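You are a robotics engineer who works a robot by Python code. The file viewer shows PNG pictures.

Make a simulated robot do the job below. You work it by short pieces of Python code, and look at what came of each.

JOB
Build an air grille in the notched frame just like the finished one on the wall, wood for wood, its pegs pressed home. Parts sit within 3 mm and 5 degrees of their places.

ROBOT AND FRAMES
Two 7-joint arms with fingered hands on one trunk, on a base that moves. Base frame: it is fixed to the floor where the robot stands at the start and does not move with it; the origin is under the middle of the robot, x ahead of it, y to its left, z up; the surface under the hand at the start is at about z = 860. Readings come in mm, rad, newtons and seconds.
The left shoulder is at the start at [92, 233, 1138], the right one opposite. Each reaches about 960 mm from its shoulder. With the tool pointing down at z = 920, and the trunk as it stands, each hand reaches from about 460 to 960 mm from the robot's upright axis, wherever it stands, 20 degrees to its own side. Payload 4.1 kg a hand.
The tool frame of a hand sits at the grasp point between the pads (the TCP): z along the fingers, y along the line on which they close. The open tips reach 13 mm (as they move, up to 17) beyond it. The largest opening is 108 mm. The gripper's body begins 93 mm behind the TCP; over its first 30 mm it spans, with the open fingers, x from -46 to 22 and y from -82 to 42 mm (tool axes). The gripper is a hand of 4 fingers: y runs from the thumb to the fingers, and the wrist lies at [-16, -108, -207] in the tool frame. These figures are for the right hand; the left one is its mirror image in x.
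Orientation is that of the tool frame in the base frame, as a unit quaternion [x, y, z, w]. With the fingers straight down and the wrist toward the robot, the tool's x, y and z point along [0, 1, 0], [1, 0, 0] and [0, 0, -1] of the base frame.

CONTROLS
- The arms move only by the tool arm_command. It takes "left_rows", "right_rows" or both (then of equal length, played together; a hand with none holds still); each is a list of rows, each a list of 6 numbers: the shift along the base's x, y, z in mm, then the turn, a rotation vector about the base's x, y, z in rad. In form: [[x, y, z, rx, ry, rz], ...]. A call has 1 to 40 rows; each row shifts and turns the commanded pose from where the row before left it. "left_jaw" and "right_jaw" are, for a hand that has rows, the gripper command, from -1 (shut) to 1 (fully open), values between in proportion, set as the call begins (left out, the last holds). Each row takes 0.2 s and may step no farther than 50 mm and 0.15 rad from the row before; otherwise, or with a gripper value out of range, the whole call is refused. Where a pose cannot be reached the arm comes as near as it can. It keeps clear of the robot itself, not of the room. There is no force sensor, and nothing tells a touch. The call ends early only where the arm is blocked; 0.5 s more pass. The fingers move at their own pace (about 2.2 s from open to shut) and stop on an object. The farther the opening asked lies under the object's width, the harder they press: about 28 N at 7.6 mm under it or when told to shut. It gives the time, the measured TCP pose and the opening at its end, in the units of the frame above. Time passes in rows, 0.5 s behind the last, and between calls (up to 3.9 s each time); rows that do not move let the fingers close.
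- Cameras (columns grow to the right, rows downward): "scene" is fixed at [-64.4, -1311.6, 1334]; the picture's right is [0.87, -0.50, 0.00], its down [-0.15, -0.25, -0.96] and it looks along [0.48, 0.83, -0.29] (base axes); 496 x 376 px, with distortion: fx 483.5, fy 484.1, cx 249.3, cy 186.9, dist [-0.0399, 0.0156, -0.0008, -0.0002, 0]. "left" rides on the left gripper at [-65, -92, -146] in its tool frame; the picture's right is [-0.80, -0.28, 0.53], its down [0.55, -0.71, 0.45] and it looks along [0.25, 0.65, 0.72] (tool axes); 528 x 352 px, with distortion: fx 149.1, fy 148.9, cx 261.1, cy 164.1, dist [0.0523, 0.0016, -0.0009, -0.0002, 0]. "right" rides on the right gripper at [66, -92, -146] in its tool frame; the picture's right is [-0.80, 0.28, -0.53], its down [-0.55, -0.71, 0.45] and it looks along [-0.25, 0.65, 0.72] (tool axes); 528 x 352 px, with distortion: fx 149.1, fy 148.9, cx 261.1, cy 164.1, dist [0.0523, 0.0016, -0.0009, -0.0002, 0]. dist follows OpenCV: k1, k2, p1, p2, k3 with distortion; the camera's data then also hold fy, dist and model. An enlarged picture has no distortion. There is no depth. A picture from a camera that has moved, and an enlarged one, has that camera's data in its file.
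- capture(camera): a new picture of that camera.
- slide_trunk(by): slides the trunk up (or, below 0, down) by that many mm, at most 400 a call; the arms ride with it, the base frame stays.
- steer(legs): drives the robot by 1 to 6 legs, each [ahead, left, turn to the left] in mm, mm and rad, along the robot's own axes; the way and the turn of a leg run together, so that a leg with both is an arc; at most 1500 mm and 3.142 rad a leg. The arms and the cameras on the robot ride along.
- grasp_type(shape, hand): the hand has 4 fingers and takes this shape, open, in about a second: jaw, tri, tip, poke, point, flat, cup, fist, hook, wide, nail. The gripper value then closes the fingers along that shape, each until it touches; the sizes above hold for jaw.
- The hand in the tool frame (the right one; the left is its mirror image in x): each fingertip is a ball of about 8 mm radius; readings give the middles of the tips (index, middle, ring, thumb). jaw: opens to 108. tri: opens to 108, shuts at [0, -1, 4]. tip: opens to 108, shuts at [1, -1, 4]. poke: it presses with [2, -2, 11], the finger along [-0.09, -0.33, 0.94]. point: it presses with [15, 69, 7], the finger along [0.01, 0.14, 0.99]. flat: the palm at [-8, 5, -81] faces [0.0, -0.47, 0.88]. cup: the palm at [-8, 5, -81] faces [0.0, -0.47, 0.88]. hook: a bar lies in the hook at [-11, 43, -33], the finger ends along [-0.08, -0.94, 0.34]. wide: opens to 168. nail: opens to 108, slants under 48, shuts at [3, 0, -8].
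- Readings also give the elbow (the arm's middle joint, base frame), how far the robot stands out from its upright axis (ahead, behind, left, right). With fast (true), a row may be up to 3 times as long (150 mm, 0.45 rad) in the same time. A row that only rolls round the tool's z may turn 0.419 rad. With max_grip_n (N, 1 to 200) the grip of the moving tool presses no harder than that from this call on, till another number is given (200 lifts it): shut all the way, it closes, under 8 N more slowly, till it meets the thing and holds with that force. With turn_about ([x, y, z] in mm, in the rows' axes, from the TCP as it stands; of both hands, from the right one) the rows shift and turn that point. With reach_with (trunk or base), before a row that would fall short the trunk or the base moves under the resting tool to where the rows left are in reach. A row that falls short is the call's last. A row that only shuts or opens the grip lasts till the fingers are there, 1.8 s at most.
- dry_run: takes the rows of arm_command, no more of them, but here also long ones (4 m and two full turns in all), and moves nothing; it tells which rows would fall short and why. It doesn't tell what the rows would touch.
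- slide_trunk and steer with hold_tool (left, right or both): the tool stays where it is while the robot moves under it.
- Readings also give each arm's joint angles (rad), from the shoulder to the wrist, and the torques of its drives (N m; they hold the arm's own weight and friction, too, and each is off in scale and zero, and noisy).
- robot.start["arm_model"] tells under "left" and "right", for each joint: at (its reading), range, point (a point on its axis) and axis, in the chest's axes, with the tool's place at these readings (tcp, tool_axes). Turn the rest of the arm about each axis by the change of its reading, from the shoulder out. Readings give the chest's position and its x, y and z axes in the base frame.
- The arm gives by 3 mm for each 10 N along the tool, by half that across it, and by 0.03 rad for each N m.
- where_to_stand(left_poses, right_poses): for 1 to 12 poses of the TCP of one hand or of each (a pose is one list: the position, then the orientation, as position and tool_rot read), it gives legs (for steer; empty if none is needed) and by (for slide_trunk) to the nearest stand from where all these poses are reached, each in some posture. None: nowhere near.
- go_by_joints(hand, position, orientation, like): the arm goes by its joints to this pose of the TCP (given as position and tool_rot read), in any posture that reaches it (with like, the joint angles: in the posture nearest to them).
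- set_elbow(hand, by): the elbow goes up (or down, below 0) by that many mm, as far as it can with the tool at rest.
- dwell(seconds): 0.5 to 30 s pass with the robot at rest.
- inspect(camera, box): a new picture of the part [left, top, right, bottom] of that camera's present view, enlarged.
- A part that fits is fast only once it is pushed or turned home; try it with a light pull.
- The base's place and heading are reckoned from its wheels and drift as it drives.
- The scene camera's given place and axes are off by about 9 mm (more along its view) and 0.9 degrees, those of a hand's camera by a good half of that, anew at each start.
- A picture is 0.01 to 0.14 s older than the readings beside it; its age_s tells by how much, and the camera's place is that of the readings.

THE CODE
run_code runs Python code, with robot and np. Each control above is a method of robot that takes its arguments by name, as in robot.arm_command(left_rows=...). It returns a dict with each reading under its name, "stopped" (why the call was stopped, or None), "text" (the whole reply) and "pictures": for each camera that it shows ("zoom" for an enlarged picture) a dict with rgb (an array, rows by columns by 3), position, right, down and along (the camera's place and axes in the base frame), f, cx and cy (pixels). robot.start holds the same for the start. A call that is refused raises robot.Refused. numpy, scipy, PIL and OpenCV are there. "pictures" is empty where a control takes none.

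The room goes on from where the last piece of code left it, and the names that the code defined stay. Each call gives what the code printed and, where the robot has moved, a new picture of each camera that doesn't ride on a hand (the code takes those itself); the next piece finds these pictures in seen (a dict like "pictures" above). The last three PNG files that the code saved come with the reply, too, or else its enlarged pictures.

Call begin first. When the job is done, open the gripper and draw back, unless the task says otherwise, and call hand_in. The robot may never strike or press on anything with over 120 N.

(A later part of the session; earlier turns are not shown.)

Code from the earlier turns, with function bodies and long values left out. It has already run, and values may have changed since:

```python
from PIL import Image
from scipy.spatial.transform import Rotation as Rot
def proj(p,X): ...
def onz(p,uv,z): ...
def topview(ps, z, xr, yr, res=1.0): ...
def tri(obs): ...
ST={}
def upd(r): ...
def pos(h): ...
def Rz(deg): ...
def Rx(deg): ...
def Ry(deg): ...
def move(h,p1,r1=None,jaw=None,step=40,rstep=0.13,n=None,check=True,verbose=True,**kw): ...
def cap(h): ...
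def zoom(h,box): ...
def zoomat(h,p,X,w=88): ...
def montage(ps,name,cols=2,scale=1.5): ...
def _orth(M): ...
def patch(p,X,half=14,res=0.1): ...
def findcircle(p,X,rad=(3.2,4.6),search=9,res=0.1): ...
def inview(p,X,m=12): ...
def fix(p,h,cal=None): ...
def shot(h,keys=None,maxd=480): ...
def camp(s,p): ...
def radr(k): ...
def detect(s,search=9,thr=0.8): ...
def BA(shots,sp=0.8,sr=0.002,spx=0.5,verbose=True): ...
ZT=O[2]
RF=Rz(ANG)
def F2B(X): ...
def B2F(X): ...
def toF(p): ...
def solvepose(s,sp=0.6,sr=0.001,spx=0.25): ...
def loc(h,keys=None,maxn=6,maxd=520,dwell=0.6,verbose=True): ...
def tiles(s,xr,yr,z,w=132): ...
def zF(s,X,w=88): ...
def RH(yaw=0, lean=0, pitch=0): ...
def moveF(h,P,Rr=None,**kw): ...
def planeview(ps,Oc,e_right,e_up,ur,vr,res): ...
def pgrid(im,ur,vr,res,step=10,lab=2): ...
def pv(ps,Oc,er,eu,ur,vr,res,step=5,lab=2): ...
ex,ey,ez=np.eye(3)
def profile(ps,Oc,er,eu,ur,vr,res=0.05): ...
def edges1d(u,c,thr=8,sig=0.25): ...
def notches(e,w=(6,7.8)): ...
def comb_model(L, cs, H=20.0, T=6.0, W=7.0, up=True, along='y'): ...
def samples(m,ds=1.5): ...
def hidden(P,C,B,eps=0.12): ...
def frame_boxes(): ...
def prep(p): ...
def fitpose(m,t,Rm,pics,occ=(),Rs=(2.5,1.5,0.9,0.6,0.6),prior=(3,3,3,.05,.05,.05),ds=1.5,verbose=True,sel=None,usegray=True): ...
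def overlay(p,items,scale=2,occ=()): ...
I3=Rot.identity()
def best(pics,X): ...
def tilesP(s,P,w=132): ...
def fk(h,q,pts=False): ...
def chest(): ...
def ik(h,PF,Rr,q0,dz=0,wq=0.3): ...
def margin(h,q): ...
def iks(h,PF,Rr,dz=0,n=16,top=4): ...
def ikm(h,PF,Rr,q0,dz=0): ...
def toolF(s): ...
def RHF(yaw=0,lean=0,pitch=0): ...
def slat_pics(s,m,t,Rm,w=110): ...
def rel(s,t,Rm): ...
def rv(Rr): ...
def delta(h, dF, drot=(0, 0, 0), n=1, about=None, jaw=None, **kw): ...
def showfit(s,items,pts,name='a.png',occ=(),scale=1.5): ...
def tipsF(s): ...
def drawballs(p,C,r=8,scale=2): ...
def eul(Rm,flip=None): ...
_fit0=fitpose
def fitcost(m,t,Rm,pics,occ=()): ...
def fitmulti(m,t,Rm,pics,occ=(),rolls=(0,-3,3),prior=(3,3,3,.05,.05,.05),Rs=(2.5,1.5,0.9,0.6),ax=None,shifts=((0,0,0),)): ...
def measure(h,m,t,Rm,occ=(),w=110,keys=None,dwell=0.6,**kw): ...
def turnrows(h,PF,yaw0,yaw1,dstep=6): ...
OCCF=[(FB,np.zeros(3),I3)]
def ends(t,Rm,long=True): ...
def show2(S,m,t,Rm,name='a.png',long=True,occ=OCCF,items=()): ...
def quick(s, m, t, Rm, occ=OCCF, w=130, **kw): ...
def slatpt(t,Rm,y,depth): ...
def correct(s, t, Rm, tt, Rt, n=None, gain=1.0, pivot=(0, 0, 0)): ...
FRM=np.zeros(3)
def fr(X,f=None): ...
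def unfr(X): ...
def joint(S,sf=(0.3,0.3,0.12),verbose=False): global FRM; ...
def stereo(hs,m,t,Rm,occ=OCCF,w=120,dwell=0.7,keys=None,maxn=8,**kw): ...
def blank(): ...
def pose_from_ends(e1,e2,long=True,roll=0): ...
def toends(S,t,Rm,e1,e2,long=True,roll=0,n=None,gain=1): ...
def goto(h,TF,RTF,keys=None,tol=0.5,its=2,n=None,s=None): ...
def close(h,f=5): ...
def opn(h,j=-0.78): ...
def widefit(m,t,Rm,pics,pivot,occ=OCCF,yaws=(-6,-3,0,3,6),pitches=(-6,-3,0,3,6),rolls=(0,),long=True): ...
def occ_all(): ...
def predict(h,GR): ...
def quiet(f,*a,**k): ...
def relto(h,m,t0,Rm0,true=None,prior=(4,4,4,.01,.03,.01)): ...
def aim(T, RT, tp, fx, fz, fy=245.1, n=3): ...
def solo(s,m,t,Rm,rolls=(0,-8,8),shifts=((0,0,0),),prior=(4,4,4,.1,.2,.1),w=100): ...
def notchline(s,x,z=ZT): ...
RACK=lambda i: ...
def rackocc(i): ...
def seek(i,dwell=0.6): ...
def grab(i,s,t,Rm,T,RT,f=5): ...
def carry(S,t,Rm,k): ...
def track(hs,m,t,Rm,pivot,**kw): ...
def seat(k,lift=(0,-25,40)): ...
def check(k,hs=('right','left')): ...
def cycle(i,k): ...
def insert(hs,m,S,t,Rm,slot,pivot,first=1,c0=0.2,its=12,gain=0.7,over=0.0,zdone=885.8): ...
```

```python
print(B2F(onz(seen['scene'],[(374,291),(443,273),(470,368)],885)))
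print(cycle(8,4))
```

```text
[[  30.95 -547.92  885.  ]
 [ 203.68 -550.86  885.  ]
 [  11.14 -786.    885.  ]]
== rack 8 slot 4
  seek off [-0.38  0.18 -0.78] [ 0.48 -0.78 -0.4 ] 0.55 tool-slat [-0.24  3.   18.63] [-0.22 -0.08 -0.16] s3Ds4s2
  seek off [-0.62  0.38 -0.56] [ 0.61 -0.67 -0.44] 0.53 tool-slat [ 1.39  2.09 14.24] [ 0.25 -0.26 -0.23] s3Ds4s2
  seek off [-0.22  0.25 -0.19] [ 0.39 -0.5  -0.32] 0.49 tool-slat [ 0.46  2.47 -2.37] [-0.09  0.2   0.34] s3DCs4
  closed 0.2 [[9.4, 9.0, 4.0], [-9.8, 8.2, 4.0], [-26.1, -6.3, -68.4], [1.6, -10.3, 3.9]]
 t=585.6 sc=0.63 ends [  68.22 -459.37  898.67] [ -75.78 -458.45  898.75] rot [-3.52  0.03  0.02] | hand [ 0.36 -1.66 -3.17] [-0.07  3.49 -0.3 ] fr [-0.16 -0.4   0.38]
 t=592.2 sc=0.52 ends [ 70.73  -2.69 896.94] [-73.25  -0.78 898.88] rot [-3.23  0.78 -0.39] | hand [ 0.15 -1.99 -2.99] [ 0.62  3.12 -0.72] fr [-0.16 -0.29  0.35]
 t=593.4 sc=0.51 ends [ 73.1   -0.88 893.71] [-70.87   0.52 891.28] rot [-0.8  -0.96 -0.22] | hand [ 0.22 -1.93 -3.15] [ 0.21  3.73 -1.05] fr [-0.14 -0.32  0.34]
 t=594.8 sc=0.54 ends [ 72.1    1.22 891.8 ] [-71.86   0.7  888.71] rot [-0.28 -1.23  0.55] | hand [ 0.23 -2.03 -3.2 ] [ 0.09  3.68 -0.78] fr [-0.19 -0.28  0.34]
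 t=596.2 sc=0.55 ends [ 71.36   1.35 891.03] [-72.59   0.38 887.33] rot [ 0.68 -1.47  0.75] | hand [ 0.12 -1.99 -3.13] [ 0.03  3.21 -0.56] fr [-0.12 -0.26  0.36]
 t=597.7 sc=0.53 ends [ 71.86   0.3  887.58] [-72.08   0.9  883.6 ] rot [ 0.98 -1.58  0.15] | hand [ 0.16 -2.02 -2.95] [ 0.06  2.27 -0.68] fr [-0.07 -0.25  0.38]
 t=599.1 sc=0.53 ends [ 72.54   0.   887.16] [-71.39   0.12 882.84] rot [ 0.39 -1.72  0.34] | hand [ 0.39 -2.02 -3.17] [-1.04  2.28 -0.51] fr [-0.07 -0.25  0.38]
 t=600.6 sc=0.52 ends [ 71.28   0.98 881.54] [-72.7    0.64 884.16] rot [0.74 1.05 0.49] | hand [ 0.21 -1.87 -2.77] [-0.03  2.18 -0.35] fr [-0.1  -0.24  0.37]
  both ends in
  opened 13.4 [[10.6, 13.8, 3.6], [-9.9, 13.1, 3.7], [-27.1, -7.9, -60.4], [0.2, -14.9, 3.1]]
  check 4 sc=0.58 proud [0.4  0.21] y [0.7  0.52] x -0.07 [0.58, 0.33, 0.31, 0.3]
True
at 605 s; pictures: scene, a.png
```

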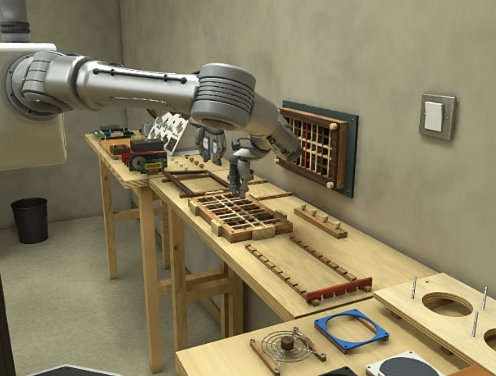

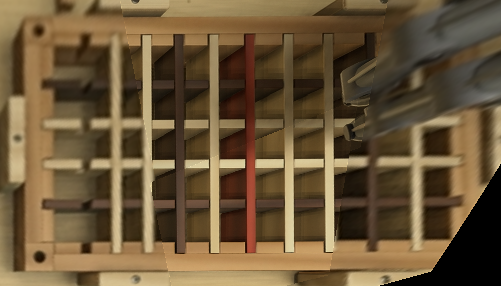

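```python
moveF('left',[25,275,985],RH(-30))
print(cycle(9,9))
```

```text
left at [596.8  88.2 984.2] err [-1.28 -0.22 -0.8 ] rot err deg [ 0.25  0.26 -0.21] gap 11.4
== rack 9 slot 9
  seek off [-0.05 -0.01  0.01] [-0.63 -0.15 -0.  ] 0.49 tool-slat [ 0.85  2.   17.49] [ 0.03 -0.08 -0.22] s3DCs4
  seek off [-0.35  0.05  0.17] [-0.64 -0.12 -0.02] 0.5 tool-slat [-0.14  1.3  15.56] [ 0.08 -0.    0.23] s3DC
  seek off [-0.4  -0.06  0.01] [-0.57 -0.03 -0.07] 0.48 tool-slat [ 0.66  1.8  -3.19] [-0.23  0.29 -0.3 ] s3DCs4
  closed 1.7 [[9.6, 7.3, 4.1], [-9.6, 8.5, 4.3], [-27.2, -6.2, -68.1], [1.4, -11.2, 3.2]]
 t=618.4 sc=0.54 ends [  67.91 -486.72  898.73] [ -75.98 -491.03  895.32] rot [-2.64 -1.41  2.07] | hand [ 0.96 -2.11 -2.09] [-1.7   2.41  2.37] fr [-0.11 -0.43  0.38]
 t=625.9 sc=0.47 ends [ 72.5  113.12 900.03] [-71.4  108.8  896.72] rot [-2.34 -1.36  2.05] | hand [ 0.49 -2.91 -2.99] [-1.64  2.06  2.26] fr [-0.12 -0.22  0.36]
 t=627.1 sc=0.47 ends [ 72.43 115.89 893.24] [-71.55 115.53 890.86] rot [-0.59 -0.95  0.5 ] | hand [ 0.49 -2.89 -3.06] [-1.66  2.8   2.34] fr [-0.14 -0.2   0.36]
 t=628.3 sc=0.47 ends [ 70.58 116.46 888.84] [-73.42 116.16 888.42] rot [ 0.25 -0.17  0.49] | hand [ 0.28 -2.88 -3.  ] [0.03 2.32 2.27] fr [-0.12 -0.23  0.37]
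 t=629.7 sc=0.47 ends [ 71.83 115.8  891.28] [-72.08 115.4  886.16] rot [-0.22 -2.04  0.52] | hand [ 0.49 -2.92 -2.97] [-1.2   2.41  2.28] fr [-0.12 -0.24  0.36]
 t=630.9 sc=0.47 ends [ 71.88 115.24 886.67] [-72.1  115.07 884.72] rot [-0.56 -0.78  0.42] | hand [ 0.46 -2.85 -2.95] [-1.4   2.94  2.22] fr [-0.14 -0.19  0.35]
 t=632.1 sc=0.47 ends [ 71.34 116.47 883.33] [-72.65 115.55 884.68] rot [0.75 0.54 0.74] | hand [ 0.43 -2.86 -3.  ] [-1.03  2.15  2.56] fr [-0.11 -0.24  0.37]
  both ends in
  opened 12.1 [[10.8, 13.3, 3.9], [-10.4, 14.6, 3.6], [-26.4, -8.1, -59.9], [0.2, -14.6, 3.4]]
  check 9 sc=0.56 proud [0.5  0.31] y [0.04 0.76] x -0.35 [0.56, 0.33, 0.33, 0.31]
True
at 636 s; pictures: scene, a.png
```

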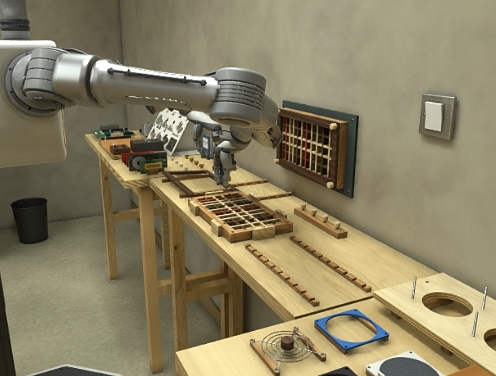

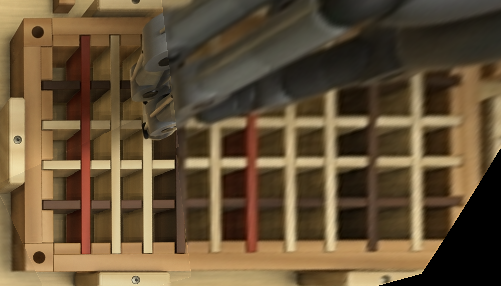

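```python
moveF('left',[70,480,1010],RH(-30))
moveF('right',[70,-90,1020],RH(55))
sR=loc('right',maxn=10);joint([sR]);tiles(sR,(-90,90),(-160,160),888,150)
Image.fromarray(topview([sR['F']]+sR['T'],ZT,(-110,110),(-185,185),0.3)).save('a.png')
moveF('right',[80,190,1000],RH(50))
sR=loc('right');sL=loc('left');joint([sR,sL])
tiles(sR,(-100,115),(185,520),880,132);tiles(sL,(-100,115),(185,520),880,132)
a=pv([sR['F']]+sR['T'],[0,0,884],-ey,ex,(-540,-150),(-110,130),0.3,10,2);b=pv([sL['F']]+sL['T'],[0,0,884],-ey,ex,(-540,-150),(-110,130),0.3,10,2)
Image.fromarray(np.vstack([a,b])).save('b.png');print(sR['F']['position'],sL['F']['position'])
```

```text
left at [ 660.2  289.6 1008. ] err [ 0.77  0.46 -2.  ] rot err deg [-0.41  0.04 -0.1 ] gap 11.4
right at [ 612.9 -278.  1019.7] err [-0.67  1.02 -0.3 ] rot err deg [-0.14  0.29 -0.16] gap 12.1
loc right ['s3', 's4', 'D', 'C', 's2', 's5', 's1', 'B', 's6', 'A'] d [ 0.09  0.22 -1.09] [-0.    0.01  0.06] res px [0.15 0.36 0.51 0.29 0.24 0.18 0.06 0.29 0.16 0.17]
right at [649.6  -0.3 999.1] err [ 3.53  0.43 -0.9 ] rot err deg [ 0.27 -0.24 -0.05] gap 12.1
loc right ['s6', 'B', 'A', 's1'] d [-0.43 -1.09  0.92] [-0.01  0.02 -0.02] res px [0.03 0.03 0.22 0.12]
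loc left ['s6', 'A', 's1'] d [-1.15 -0.84  0.49] [-0.01  0.11 -0.  ] res px [0.06 0.03 0.05]
[ -28.17  160.27 1139.77] [ -47.94  469.65 1161.1 ]
at 644 s; pictures: scene, a.png, b.png
```

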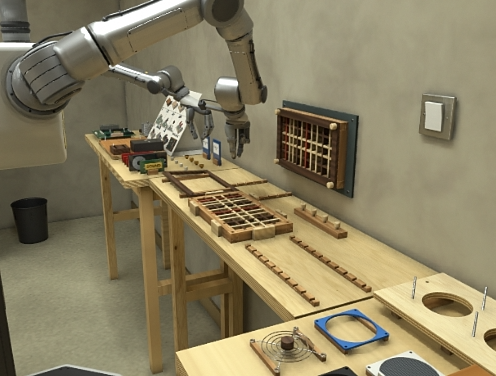

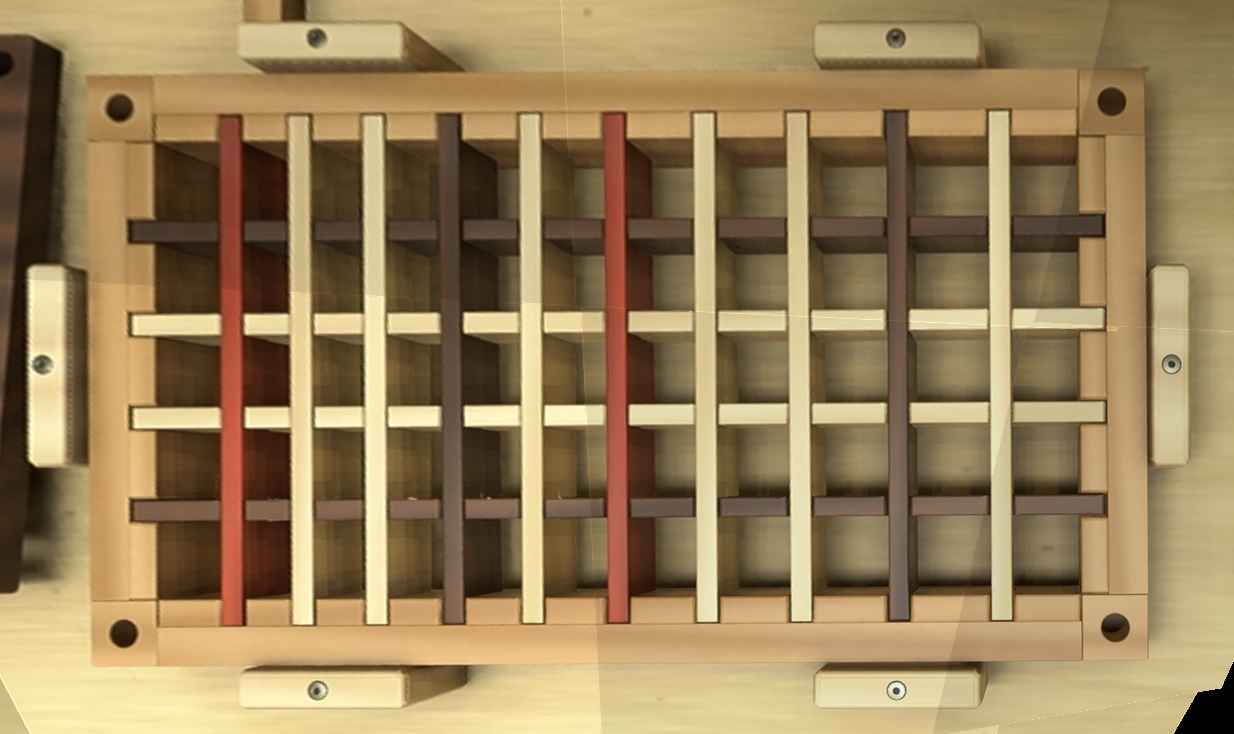

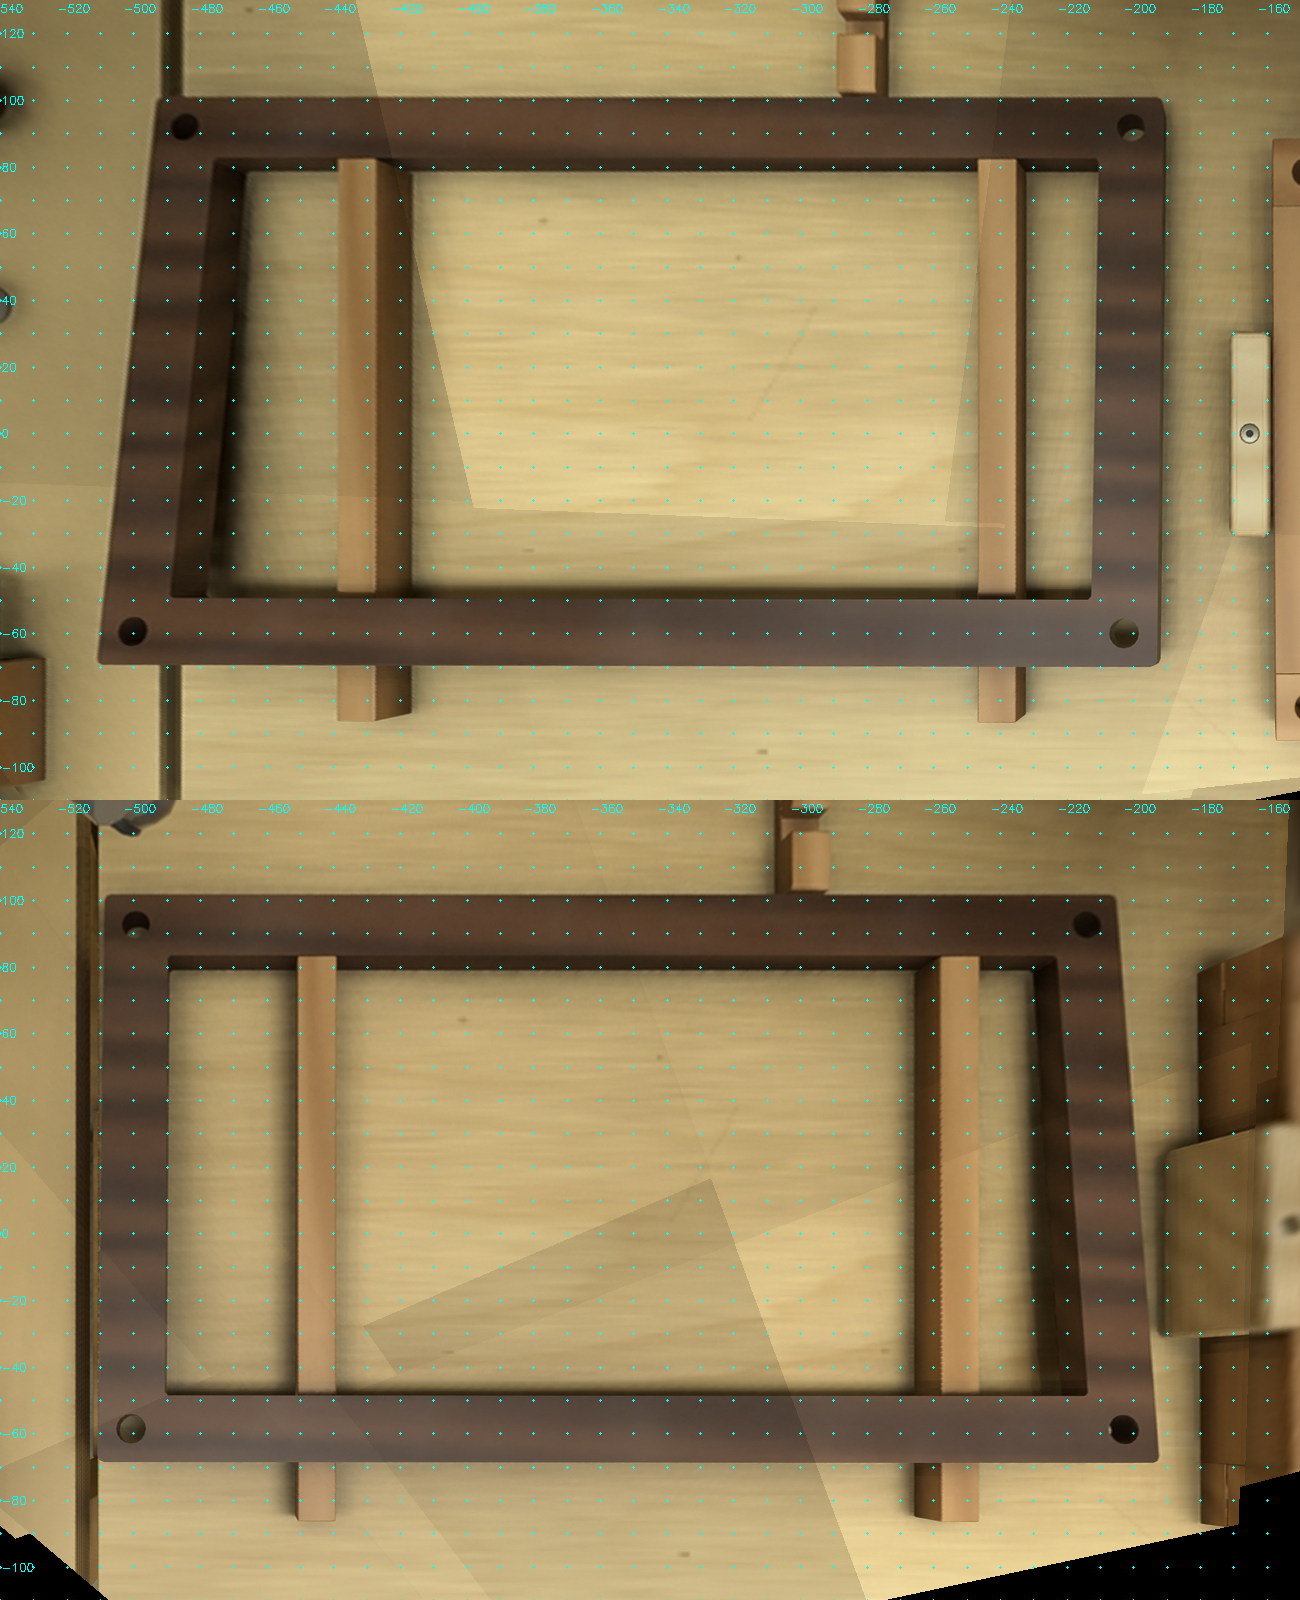

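```python
def cover_model(a=88.85,b=158.75,w=20.,T=8.):
    E=[]
    for aa,bb in((a,b),(a-w,b-w)):
        c=[np.array(v,float) for v in((aa,bb),(aa,-bb),(-aa,-bb),(-aa,bb))]
        for i in range(4):
            for z in(0,-T): E.append((np.r_[c[i],z],np.r_[c[(i+1)%4],z]))
    B=[(np.array([-a,-b,-T]),np.array([-a+w,b,0])),(np.array([a-w,-b,-T]),np.array([a,b,0])),(np.array([-a,-b,-T]),np.array([a,-b+w,0])),(np.array([-a,b-w,-T]),np.array([a,b,0]))]
    return dict(E=E,B=B)
pics=sR['T']+sL['T']
for Tk in(6,7,8,9,10):
    M_=cover_model(T=Tk);a,b=quiet(_fit0,M_,[19.5,352.5,877.5],Ry(4.7),pics,Rs=(2.5,1.5,0.9,0.6),ds=4);print(Tk,a,rv(b),round(fitcost(M_,a,b,pics),3))
MCOV=cover_model();tc,Rc_=_fit0(MCOV,[19.5,352.5,877.5],Ry(4.7),pics,ds=4)
print(Rc_.apply([[88.85,0,-8],[-68.85,0,-8],[-88.85,0,-8]])+tc)
s1_=sL;z1=zF(sL,[-40,560,890],170)
moveF('left',[90,560,1030],RH(-45))
s2_=loc('left',verbose=False);z2=zF(s2_,[-40,560,890],200)
montage([overlay(best(sR['T'],np.array([90,215,870.])),[(MCOV,tc,Rc_)],1.5),overlay(best(sL['T'],np.array([-60,490,880.])),[(MCOV,tc,Rc_)],1.5),overlay(z1,[],1.5),overlay(z2,[],1.5)],'a.png',2,1)
```

```text
6 [ 19.06 351.57 877.75] [-0.03  4.47 -0.1 ] 0.479
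7 [ 20.06 351.54 877.74] [-0.01  4.35 -0.04] 0.497
8 [ 20.06 351.55 877.7 ] [-0.02  4.4  -0.04] 0.523
9 [ 20.07 351.57 877.79] [-0.01  4.32 -0.05] 0.533
10 [ 20.06 351.61 877.76] [-0.03  4.36 -0.04] 0.526
fit t [ 20.06 351.55 877.7 ] rot [-0.02  4.4  -0.04] n 1056 med 0.11 sd [0.02 0.05 0.05] [0.02 0.06 0.01]
[[108.03 351.48 862.91]
 [-49.2  351.6  875.  ]
 [-69.14 351.61 876.53]]
left at [ 687.3  365.7 1031.2] err [ 1.5  -1.57  1.2 ] rot err deg [-0.01  0.36 -0.15] gap 11.4
at 646 s; pictures: scene, a.png
```

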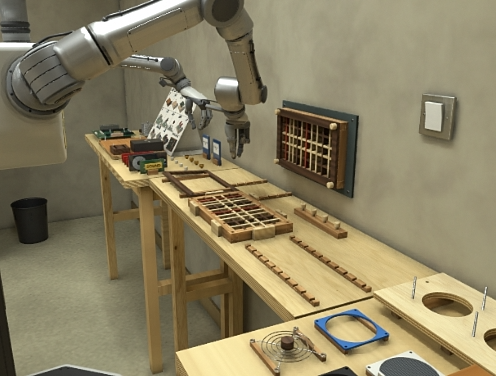

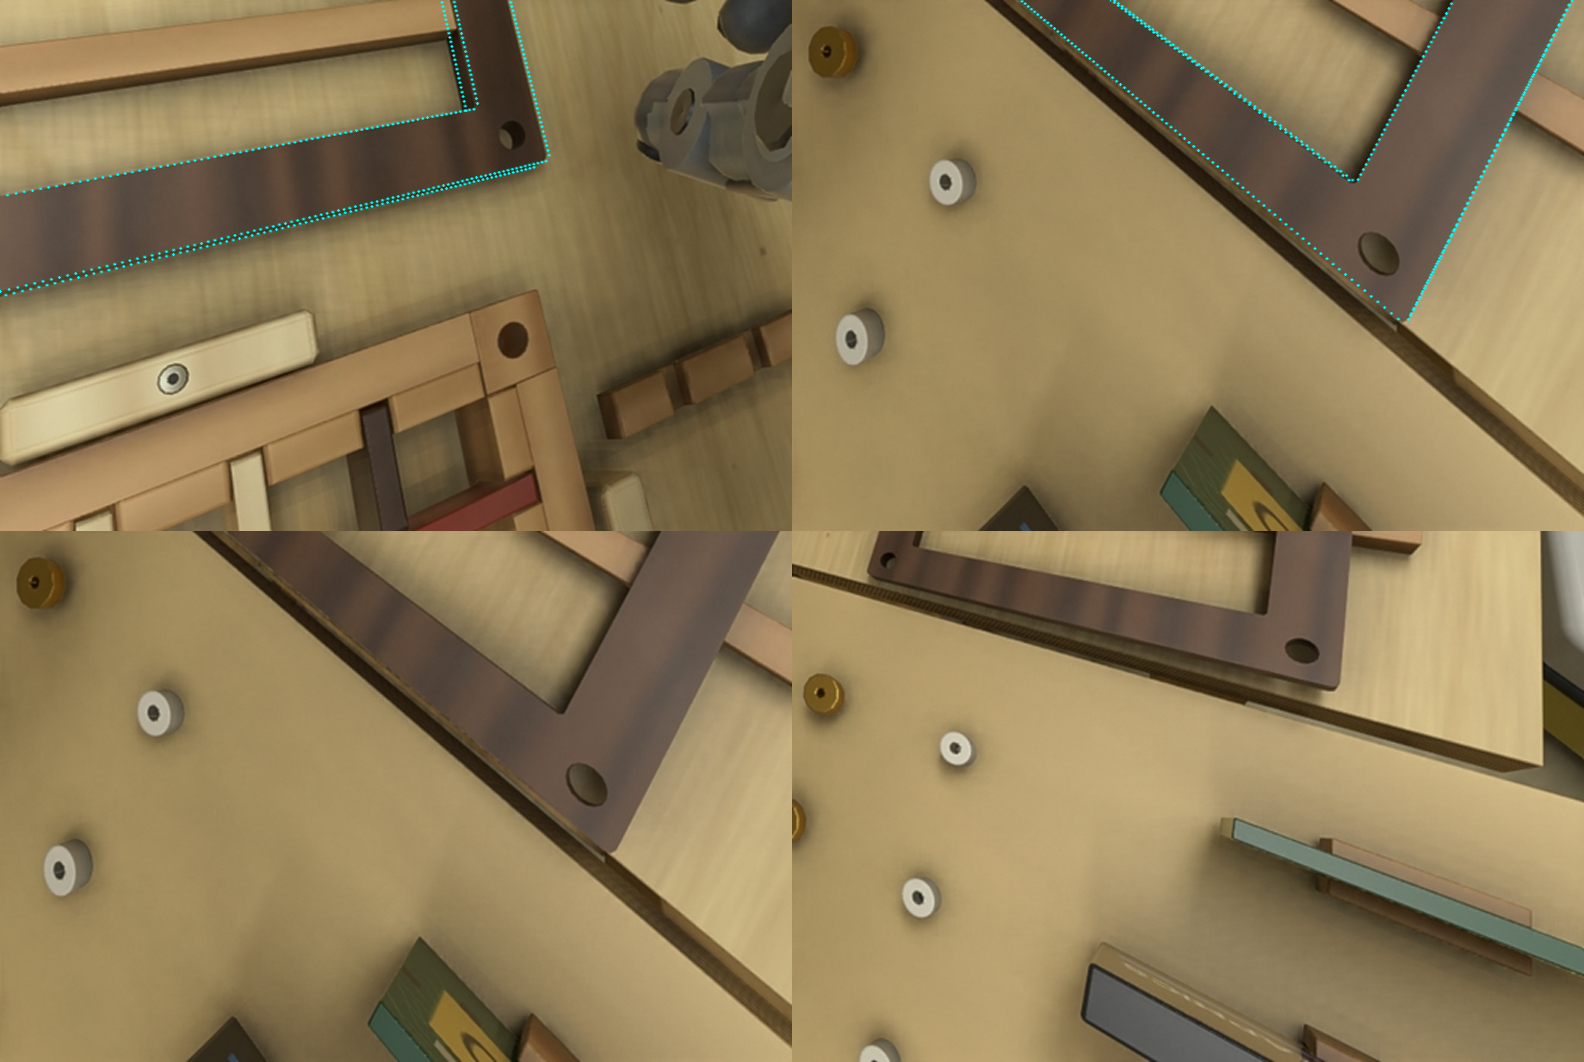

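```python
print('sound top corner',tri([(z1,(375/1.5,(1012-531)/1.5)),(z2,((1233-792)/1.5,(828-531)/1.5))]))
print('knob',tri([(z1,(153/1.5,(712-531)/1.5)),(z2,((954-792)/1.5,(748-531)/1.5))]))
print('graphics top corner',onz(z2,[((1088-792)/1.5,(985-531)/1.5)],915))
for h,P,Rr in(('left',[-20,500,884],RH(-90)),('left',[-40,149,905],RH(-90)),('left',[-59,471,885],RH(0)),('left',[-79,120,905],RH(0)),('right',[60,203,878],RH(90)),('right',[40,-149,905],RH(90))):
    q,e,Pj=ikm(h,P,Rr,np.array(ST[h+'_joint angles']));print(h,P,round(e,1),round(margin(h,q),2),q,Pj[3].round(0),Pj[5].round(0))
blank()
```

```text
sound top corner (array([-44.3 , 567.29, 917.14]), [0.3688891549377341, 0.3688891549377466])
knob (array([ 45.44, 576.31, 872.89]), [0.2885954737515626, 0.28859547375147726])
graphics top corner [[-16.73 625.77 915.  ]]
left [-20, 500, 884] 0.0 0.79 [ 0.84  1.19 -0.98  1.73  1.96 -1.11 -1.16] [-317.  718. 1180.] [  -4.  608. 1091.]
left [-40, 149, 905] 0.0 0.54 [ 1.14  0.69 -1.31  1.97  1.38 -0.87 -0.21] [-170.  566. 1153.] [ -24.  257. 1112.]
left [-59, 471, 885] 0.0 0.22 [ 0.52  1.24 -1.04  2.3   0.39 -1.12  1.29] [-392.  738. 1137.] [-167.  487. 1092.]
left [-79, 120, 905] 0.0 0.31 [ 1.2   0.44 -1.61  2.19  0.49 -1.69  1.95] [-140.  473. 1132.] [-187.  136. 1112.]
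right [60, 203, 878] 0.0 0.77 [ 1.39  0.63 -1.79  1.27 -0.77  0.57  2.03] [ -80. -166. 1222.] [  76.   95. 1085.]
right [40, -149, 905] 0.0 0.95 [ 1.12  1.3  -1.62  1.42 -0.65  0.89  1.48] [-219. -388. 1249.] [  56. -257. 1112.]
at 646 s; pictures: a.png
```

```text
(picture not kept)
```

```python
MCOV=cover_model(T=8.4)
moveF('left',[-10,490,980],RH(-90),step=30)
upd(robot.grasp_type(shape='tri',hand='left'))
opn('left',-0.56);opn('right',-0.56)
RgL=Rc_*RHF(-90,2);RgR=Rc_*RHF(90,3)
gL=tc+Rc_.apply([-41,148.75-1.3,-3.6+3.7]);gR=tc+Rc_.apply([41,-148.75+1.3,-3.3+3.7]);print(gL,gR)
moveF('left',gL+[0,0,30],RF*RgL,step=20);moveF('right',gR+[0,0,45],RF*RgR,step=20)
print(ST['left_elbow'],ST['right_elbow'],ST['left_joint angles'],ST['right_joint angles'])
def cov_pics(s,t,Rm,w=120,maxd=330):
    P,_=samples(MCOV,6);W=Rm.apply(P)+t;W=W[np.linalg.norm(W-s['F']['position'],axis=1)<maxd]
    uv=proj(s['F'],W);u=uv[:,0] if s['h']=='right' else 522-uv[:,0];v=uv[:,1]
    blocked=((u>285)&(v>130)&(v<205))|((u>350)&(v>115)&(v<205+(u-350)*0.75))
    return tilesP(s,W[~blocked],w)
def seekcov(h):
    s=loc(h,verbose=False,maxn=4);pics=cov_pics(s,tc,Rc_)
    t,Rm=quiet(_fit0,MCOV,tc,Rc_,pics,Rs=(3,2,1.2,0.7),prior=(2,2,2,.003,.003,.003),ds=3);T,RT=toolF(s);dl=tc-t
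    g=gL if h=='left' else gR
    print(' ',h,'fit off',-dl,round(fitcost(MCOV,t,Rm,pics),2),'tool-goal',T+dl-g,rv(RT*(RgL if h=='left' else RgR).inv()),''.join(s['obs']));return s,T+dl,RT,t,Rm
a=seekcov('left');b=seekcov('right')
montage([overlay(best(a[0]['T'],gL+[-30,0,0]),[(MCOV,a[3],a[4])],1.5),overlay(best(b[0]['T'],gR+[-40,0,0]),[(MCOV,b[3],b[4])],1.5)],'a.png',2,1)
```

```text
left at [580.7 306.9 979.8] err [ 0.21  1.36 -0.2 ] rot err deg [-0.13 -0.34  0.26] gap 11.4
  opened 26.5 [[-9.3, 19.9, 4.9], [9.1, 19.8, 4.2], [27.0, -7.3, -59.2], [0.3, -19.4, 3.1]]
  opened 21.3 [[9.5, 18.9, 3.1], [-10.0, 19.9, 4.9], [-26.4, -8.1, -59.9], [-0.9, -21.1, 4.4]]
[-20.7  499.03 880.89] [ 60.86 204.07 875.  ]
left at [570.2 316.3 910.1] err [-0.35  0.9  -0.79] rot err deg [-0.25 -0.   -0.46] gap 26.5
right at [625.8  14.5 920.5] err [-2.32 -0.33  0.5 ] rot err deg [-0.06 -0.03 -0.05] gap 21.3
[305.4, 551.2, 1225.8] [453.3, -358.7, 1239.8] [0.998, 1.234, -1.152, 1.676, 2.155, -1.115, -1.218] [1.417, 0.672, -1.758, 1.3, -0.675, 0.634, 2.016]
  left fit off [-0.01  0.88  0.36] 0.43 tool-goal [-2.27 -0.73 29.68] [-0.14 -0.   -0.52] s6B
  right fit off [-0.4   0.68  0.4 ] 0.56 tool-goal [-2.36  0.17 44.88] [-0.02 -0.03 -0.19] s6AB
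at 658 s; pictures: scene, a.png
```

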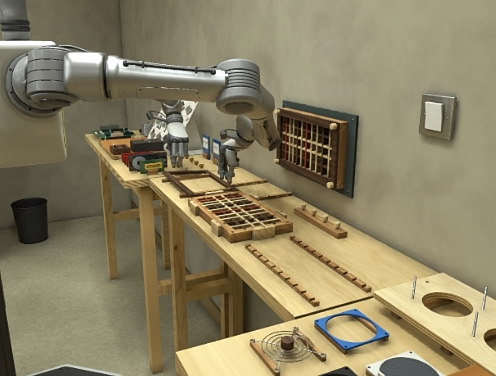

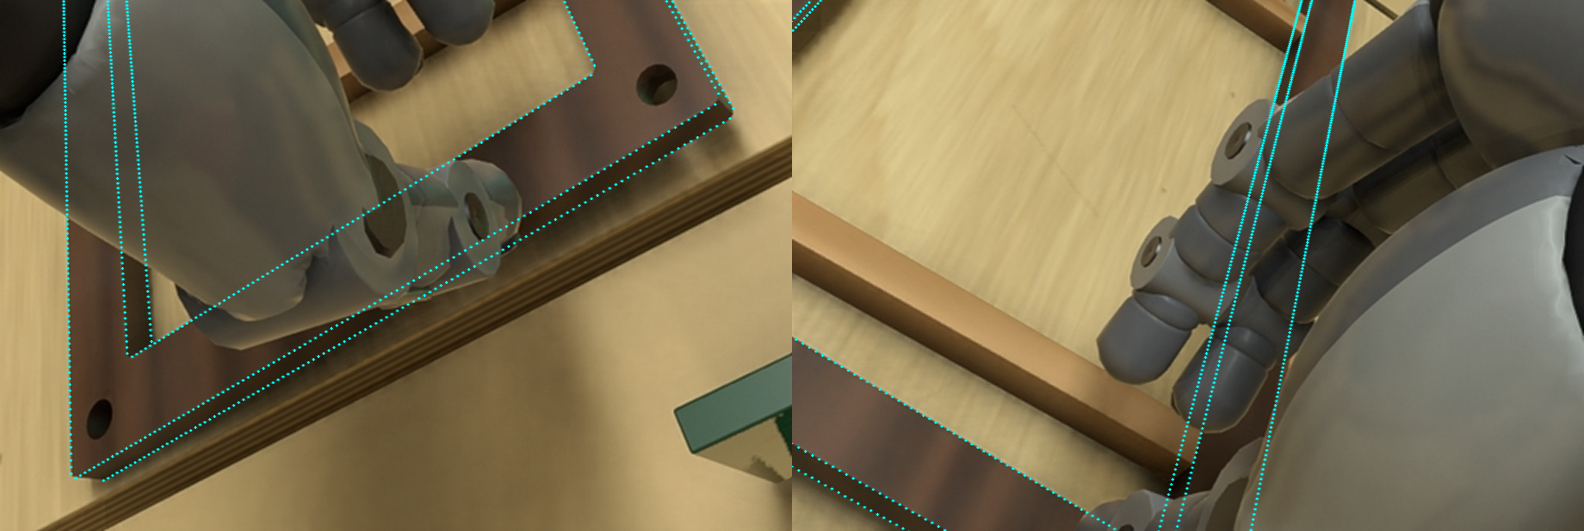

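```python
gL=tc+Rc_.apply([-41,148.75-0.3,0.1]);gR=tc+Rc_.apply([41,-148.75+0.9,0.4])
for h,g,Rg_,st in(('left',gL,RgL,a),('right',gR,RgR,b)):
    s,T,RT,_,_=st
    delta(h,g+[0,0,14]-T,rv(Rg_*RT.inv()),n=4);s,T,RT,_,_=seekcov(h)
    e=g+[0,0,13]-T
    if abs(e[1])>0.6: delta(h,e*[0.8,0.8,1],n=1);s,T,RT,_,_=seekcov(h)
    e=g-T;delta(h,e*[0.6,0.6,1],n=4);st2=seekcov(h)
    if h=='left': a=st2
    else: b=st2
    print(h,(Rc_.inv().apply(tipsF(st2[0])+(tc-st2[3])-tc))[[0,1,3]])
montage([overlay(zF(a[0],gL,80),[],1.5),overlay(zF(b[0],gR,80),[],1.5)],'a.png',2,1)
```

```text
left fit off [-0.37  0.78  0.45] 0.48 tool-goal [-0.93 -0.88 14.99] [-0.18  0.05  0.06] s6B
  left fit off [-0.06  1.05  0.53] 0.48 tool-goal [ 0.38  0.32 12.71] [-0.19  0.01 -0.03] s6B
  left fit off [-0.17  0.98  0.49] 0.48 tool-goal [-0.6  -0.19 -0.06] [-0.2  -0.02  0.04] s6B
left [[-50.89 128.18  -4.14]
 [-32.49 128.31  -3.44]
 [-41.31 167.52  -3.85]]
  right fit off [-0.42  0.7   0.56] 0.49 tool-goal [ 0.16  0.13 13.66] [-0.    0.04 -0.18] s6AB
  right fit off [-0.4   0.72  0.1 ] 0.49 tool-goal [-0.46  0.54  0.82] [-0.12 -0.02 -0.2 ] s6AB
right [[  31.05 -128.25   -0.96]
 [  50.55 -127.23   -2.7 ]
 [  41.3  -168.17   -4.27]]
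at 666 s; pictures: scene, a.png
```

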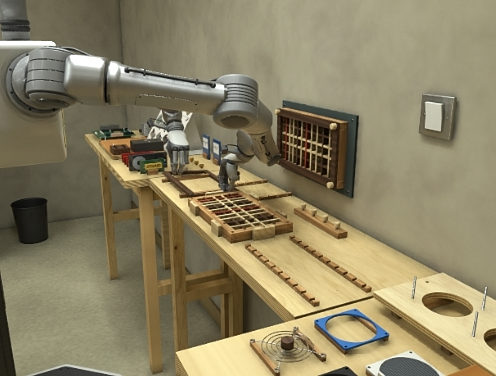

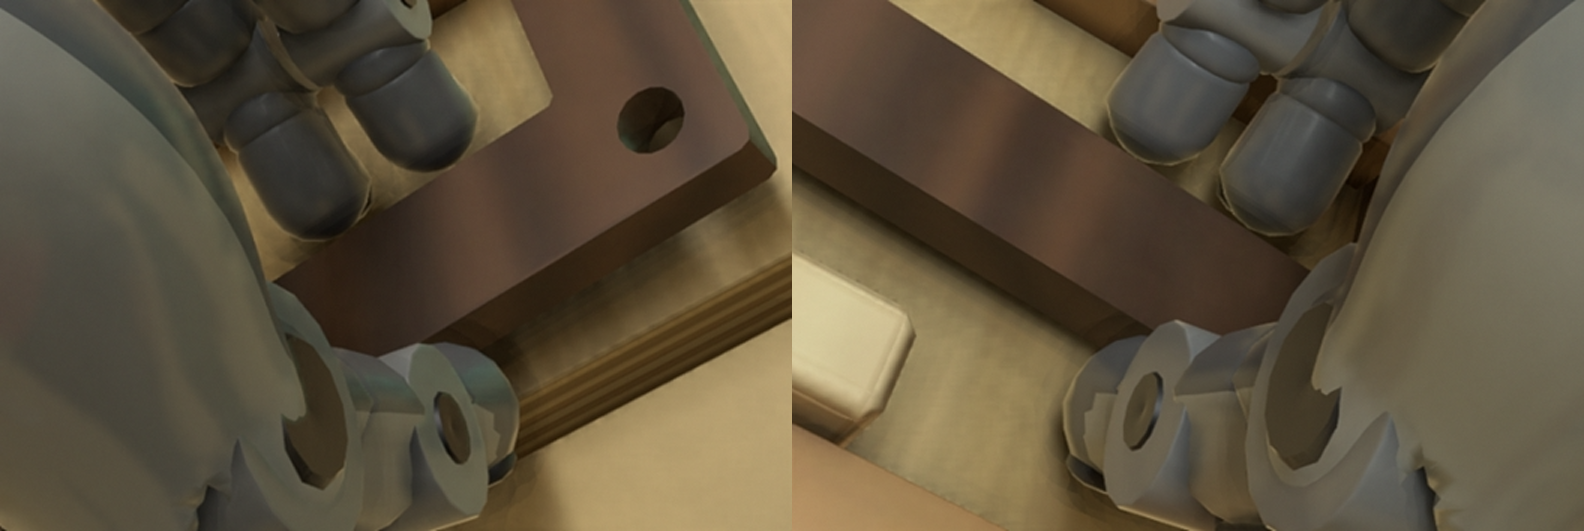

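```python
delta('right',[0,0,-1.2],n=1)
Z=[[0]*6]
r=upd(robot.arm_command(left_rows=Z,right_rows=Z,left_jaw=-1,right_jaw=-1,max_grip_n=10));r=upd(robot.arm_command(left_rows=Z*3,right_rows=Z*3))
print(r['left_finger_gap'],r['left_fingertips'],r['right_finger_gap'],r['right_fingertips'])
def both(dF,drot=(0,0,0),c=None,n=4,TL=None,TR=None):
    # rigid move of both hands about point c (frame coords)
    a={};Rr=Rot.from_rotvec(np.radians(np.array(drot,float)))
    for h,T in(('left',TL),('right',TR)):
        T=B2F(pos(h)) if T is None else T
        d=np.array(dF,float)+(0 if c is None else Rr.apply(T-c)-(T-c))
        a[h+'_rows']=[list(map(float,np.r_[RF.apply(d),RF.apply(Rr.as_rotvec())]/n))]*n
    txt=robot.dry_run(**a)['text']
    if 'fall short' in txt: print('NOT MOVED',txt);return
    return upd(robot.arm_command(**a))
def trackcov(t,Rm,dwell=0.5,Rs=(3.5,2,1.2,0.7)):
    upd(robot.dwell(seconds=dwell));S=[loc(h,dwell=0,verbose=False,maxn=6) for h in('right','left')];quiet(joint,S)
    pics=cov_pics(S[0],t,Rm,130,290)+cov_pics(S[1],t,Rm,130,290)
    t,Rm=quiet(_fit0,MCOV,t,Rm,pics,Rs=Rs,prior=(4,4,4,.05,.05,.05),ds=3,occ=OCCF)
    print(f' t={ST["clock"]} cover',t,rv(Rm),round(fitcost(MCOV,t,Rm,pics,OCCF),2),[''.join(s['obs']) for s in S],'fr',FRM)
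    for s in S: print('    ',s['h'],'tips in cover',Rm.inv().apply(tipsF(s)-t)[[0,1,3]].round(1).tolist())
    return S,t,Rm
S,t,Rm=trackcov(tc,Rc_)
both([0,0,14],n=5)
S,t,Rm=trackcov(t+[0,0,14],Rm)
def showcov(S,t,Rm):
    montage([overlay(best(s['T'],t+Rm.apply(X)),[(MCOV,t,Rm)],1.5,OCCF) for s,sg in zip(S,(-1,1)) for X in([-75,sg*149,0],[75,sg*149,0])],'a.png',2,1)
showcov(S,t,Rm)
```

```text
16.2 [[-9.3, 13.9, 4.6], [10.1, 13.6, 4.6], [26.5, -4.1, -70.9], [-0.8, -16.7, 3.2]] 13.9 [[8.8, 15.9, 4.1], [-9.0, 16.3, 4.4], [-26.9, -5.3, -71.1], [-0.5, -14.9, 3.6]]
 t=669.3 cover [ 19.77 352.92 878.23] [ 0.08  4.27 -0.01] 0.47 ['s6AB', 's6B'] fr [-0.08 -0.39  0.36]
     right tips in cover [[31.9, -132.5, -3.5], [49.7, -132.1, -3.8], [41.0, -163.3, -4.5]]
     left tips in cover [[-50.6, 132.5, -4.0], [-31.8, 132.3, -3.1], [-42.2, 164.4, -4.1]]
 t=671.4 cover [ 19.95 352.97 892.2 ] [0.02 4.85 0.08] 0.49 ['s6AB', 's6B'] fr [-0.19 -0.37  0.33]
     right tips in cover [[31.8, -132.1, -3.6], [49.6, -131.8, -3.8], [40.9, -163.0, -4.6]]
     left tips in cover [[-51.0, 133.2, -3.3], [-32.0, 134.3, -3.5], [-41.7, 164.7, -3.7]]
at 671 s; pictures: scene, a.png
```

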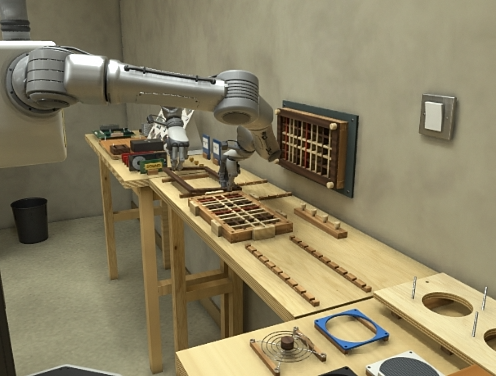

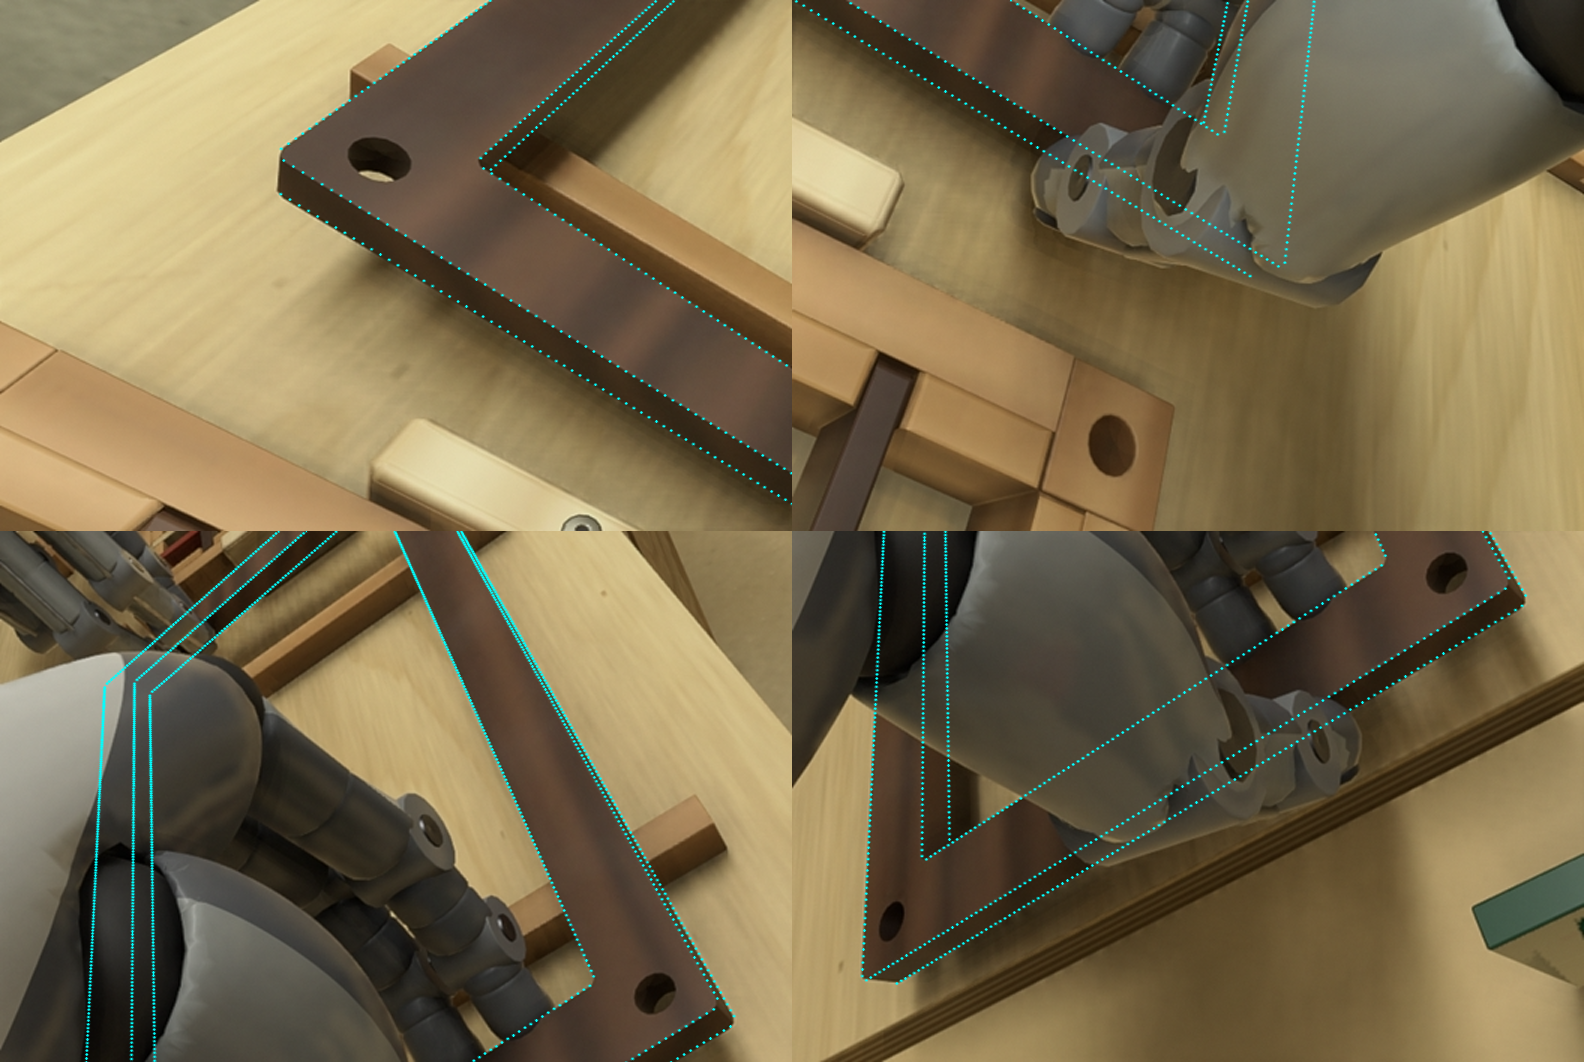

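```python
def covmove(S,t,Rm,tt,Rt,n=None,gain=1.0):
    d=(np.array(tt,float)-t)*gain;dr=rv(Rt*Rm.inv())*gain
    if n is None: n=int(max(2,np.ceil(np.linalg.norm(d)/10),np.ceil(np.linalg.norm(dr)/1.0)))
    r=both(d,dr,c=t,n=n,TL=toolF(S[1])[0],TR=toolF(S[0])[0])
    if r is None: return t,Rm
    return t+d,Rot.from_rotvec(np.radians(dr))*Rm
t,Rm=covmove(S,t,Rm,[15,353,915],I3)
S,t,Rm=trackcov(t,Rm)
t,Rm=covmove(S,t,Rm,[5,180,915],I3)
S,t,Rm=trackcov(t,Rm);print(ST['left_elbow'],ST['right_elbow'])
showcov(S,t,Rm)
```

```text
t=673.6 cover [ 15.16 352.63 915.1 ] [ 0.04  0.07 -0.14] 0.53 ['s6BA', 'B'] fr [-0.2  -0.36  0.32]
     right tips in cover [[31.8, -132.1, -3.9], [49.6, -131.7, -4.0], [41.0, -162.9, -4.7]]
     left tips in cover [[-50.8, 132.7, -3.7], [-31.7, 131.7, -4.3], [-41.8, 164.2, -4.0]]
 t=678.2 cover [  4.81 179.96 915.18] [ 0.42 -1.03  0.34] 0.48 ['s5s6', 's5'] fr [-0.2  -0.36  0.32]
     right tips in cover [[31.8, -132.2, -3.8], [49.6, -132.0, -4.2], [40.8, -163.1, -4.5]]
     left tips in cover [[-49.7, 134.0, -1.9], [-31.8, 134.9, -2.4], [-41.6, 165.9, -2.2]]
[350.4, 517.2, 1214.4] [379.3, -489.4, 1249.9]
at 678 s; pictures: scene, a.png
```

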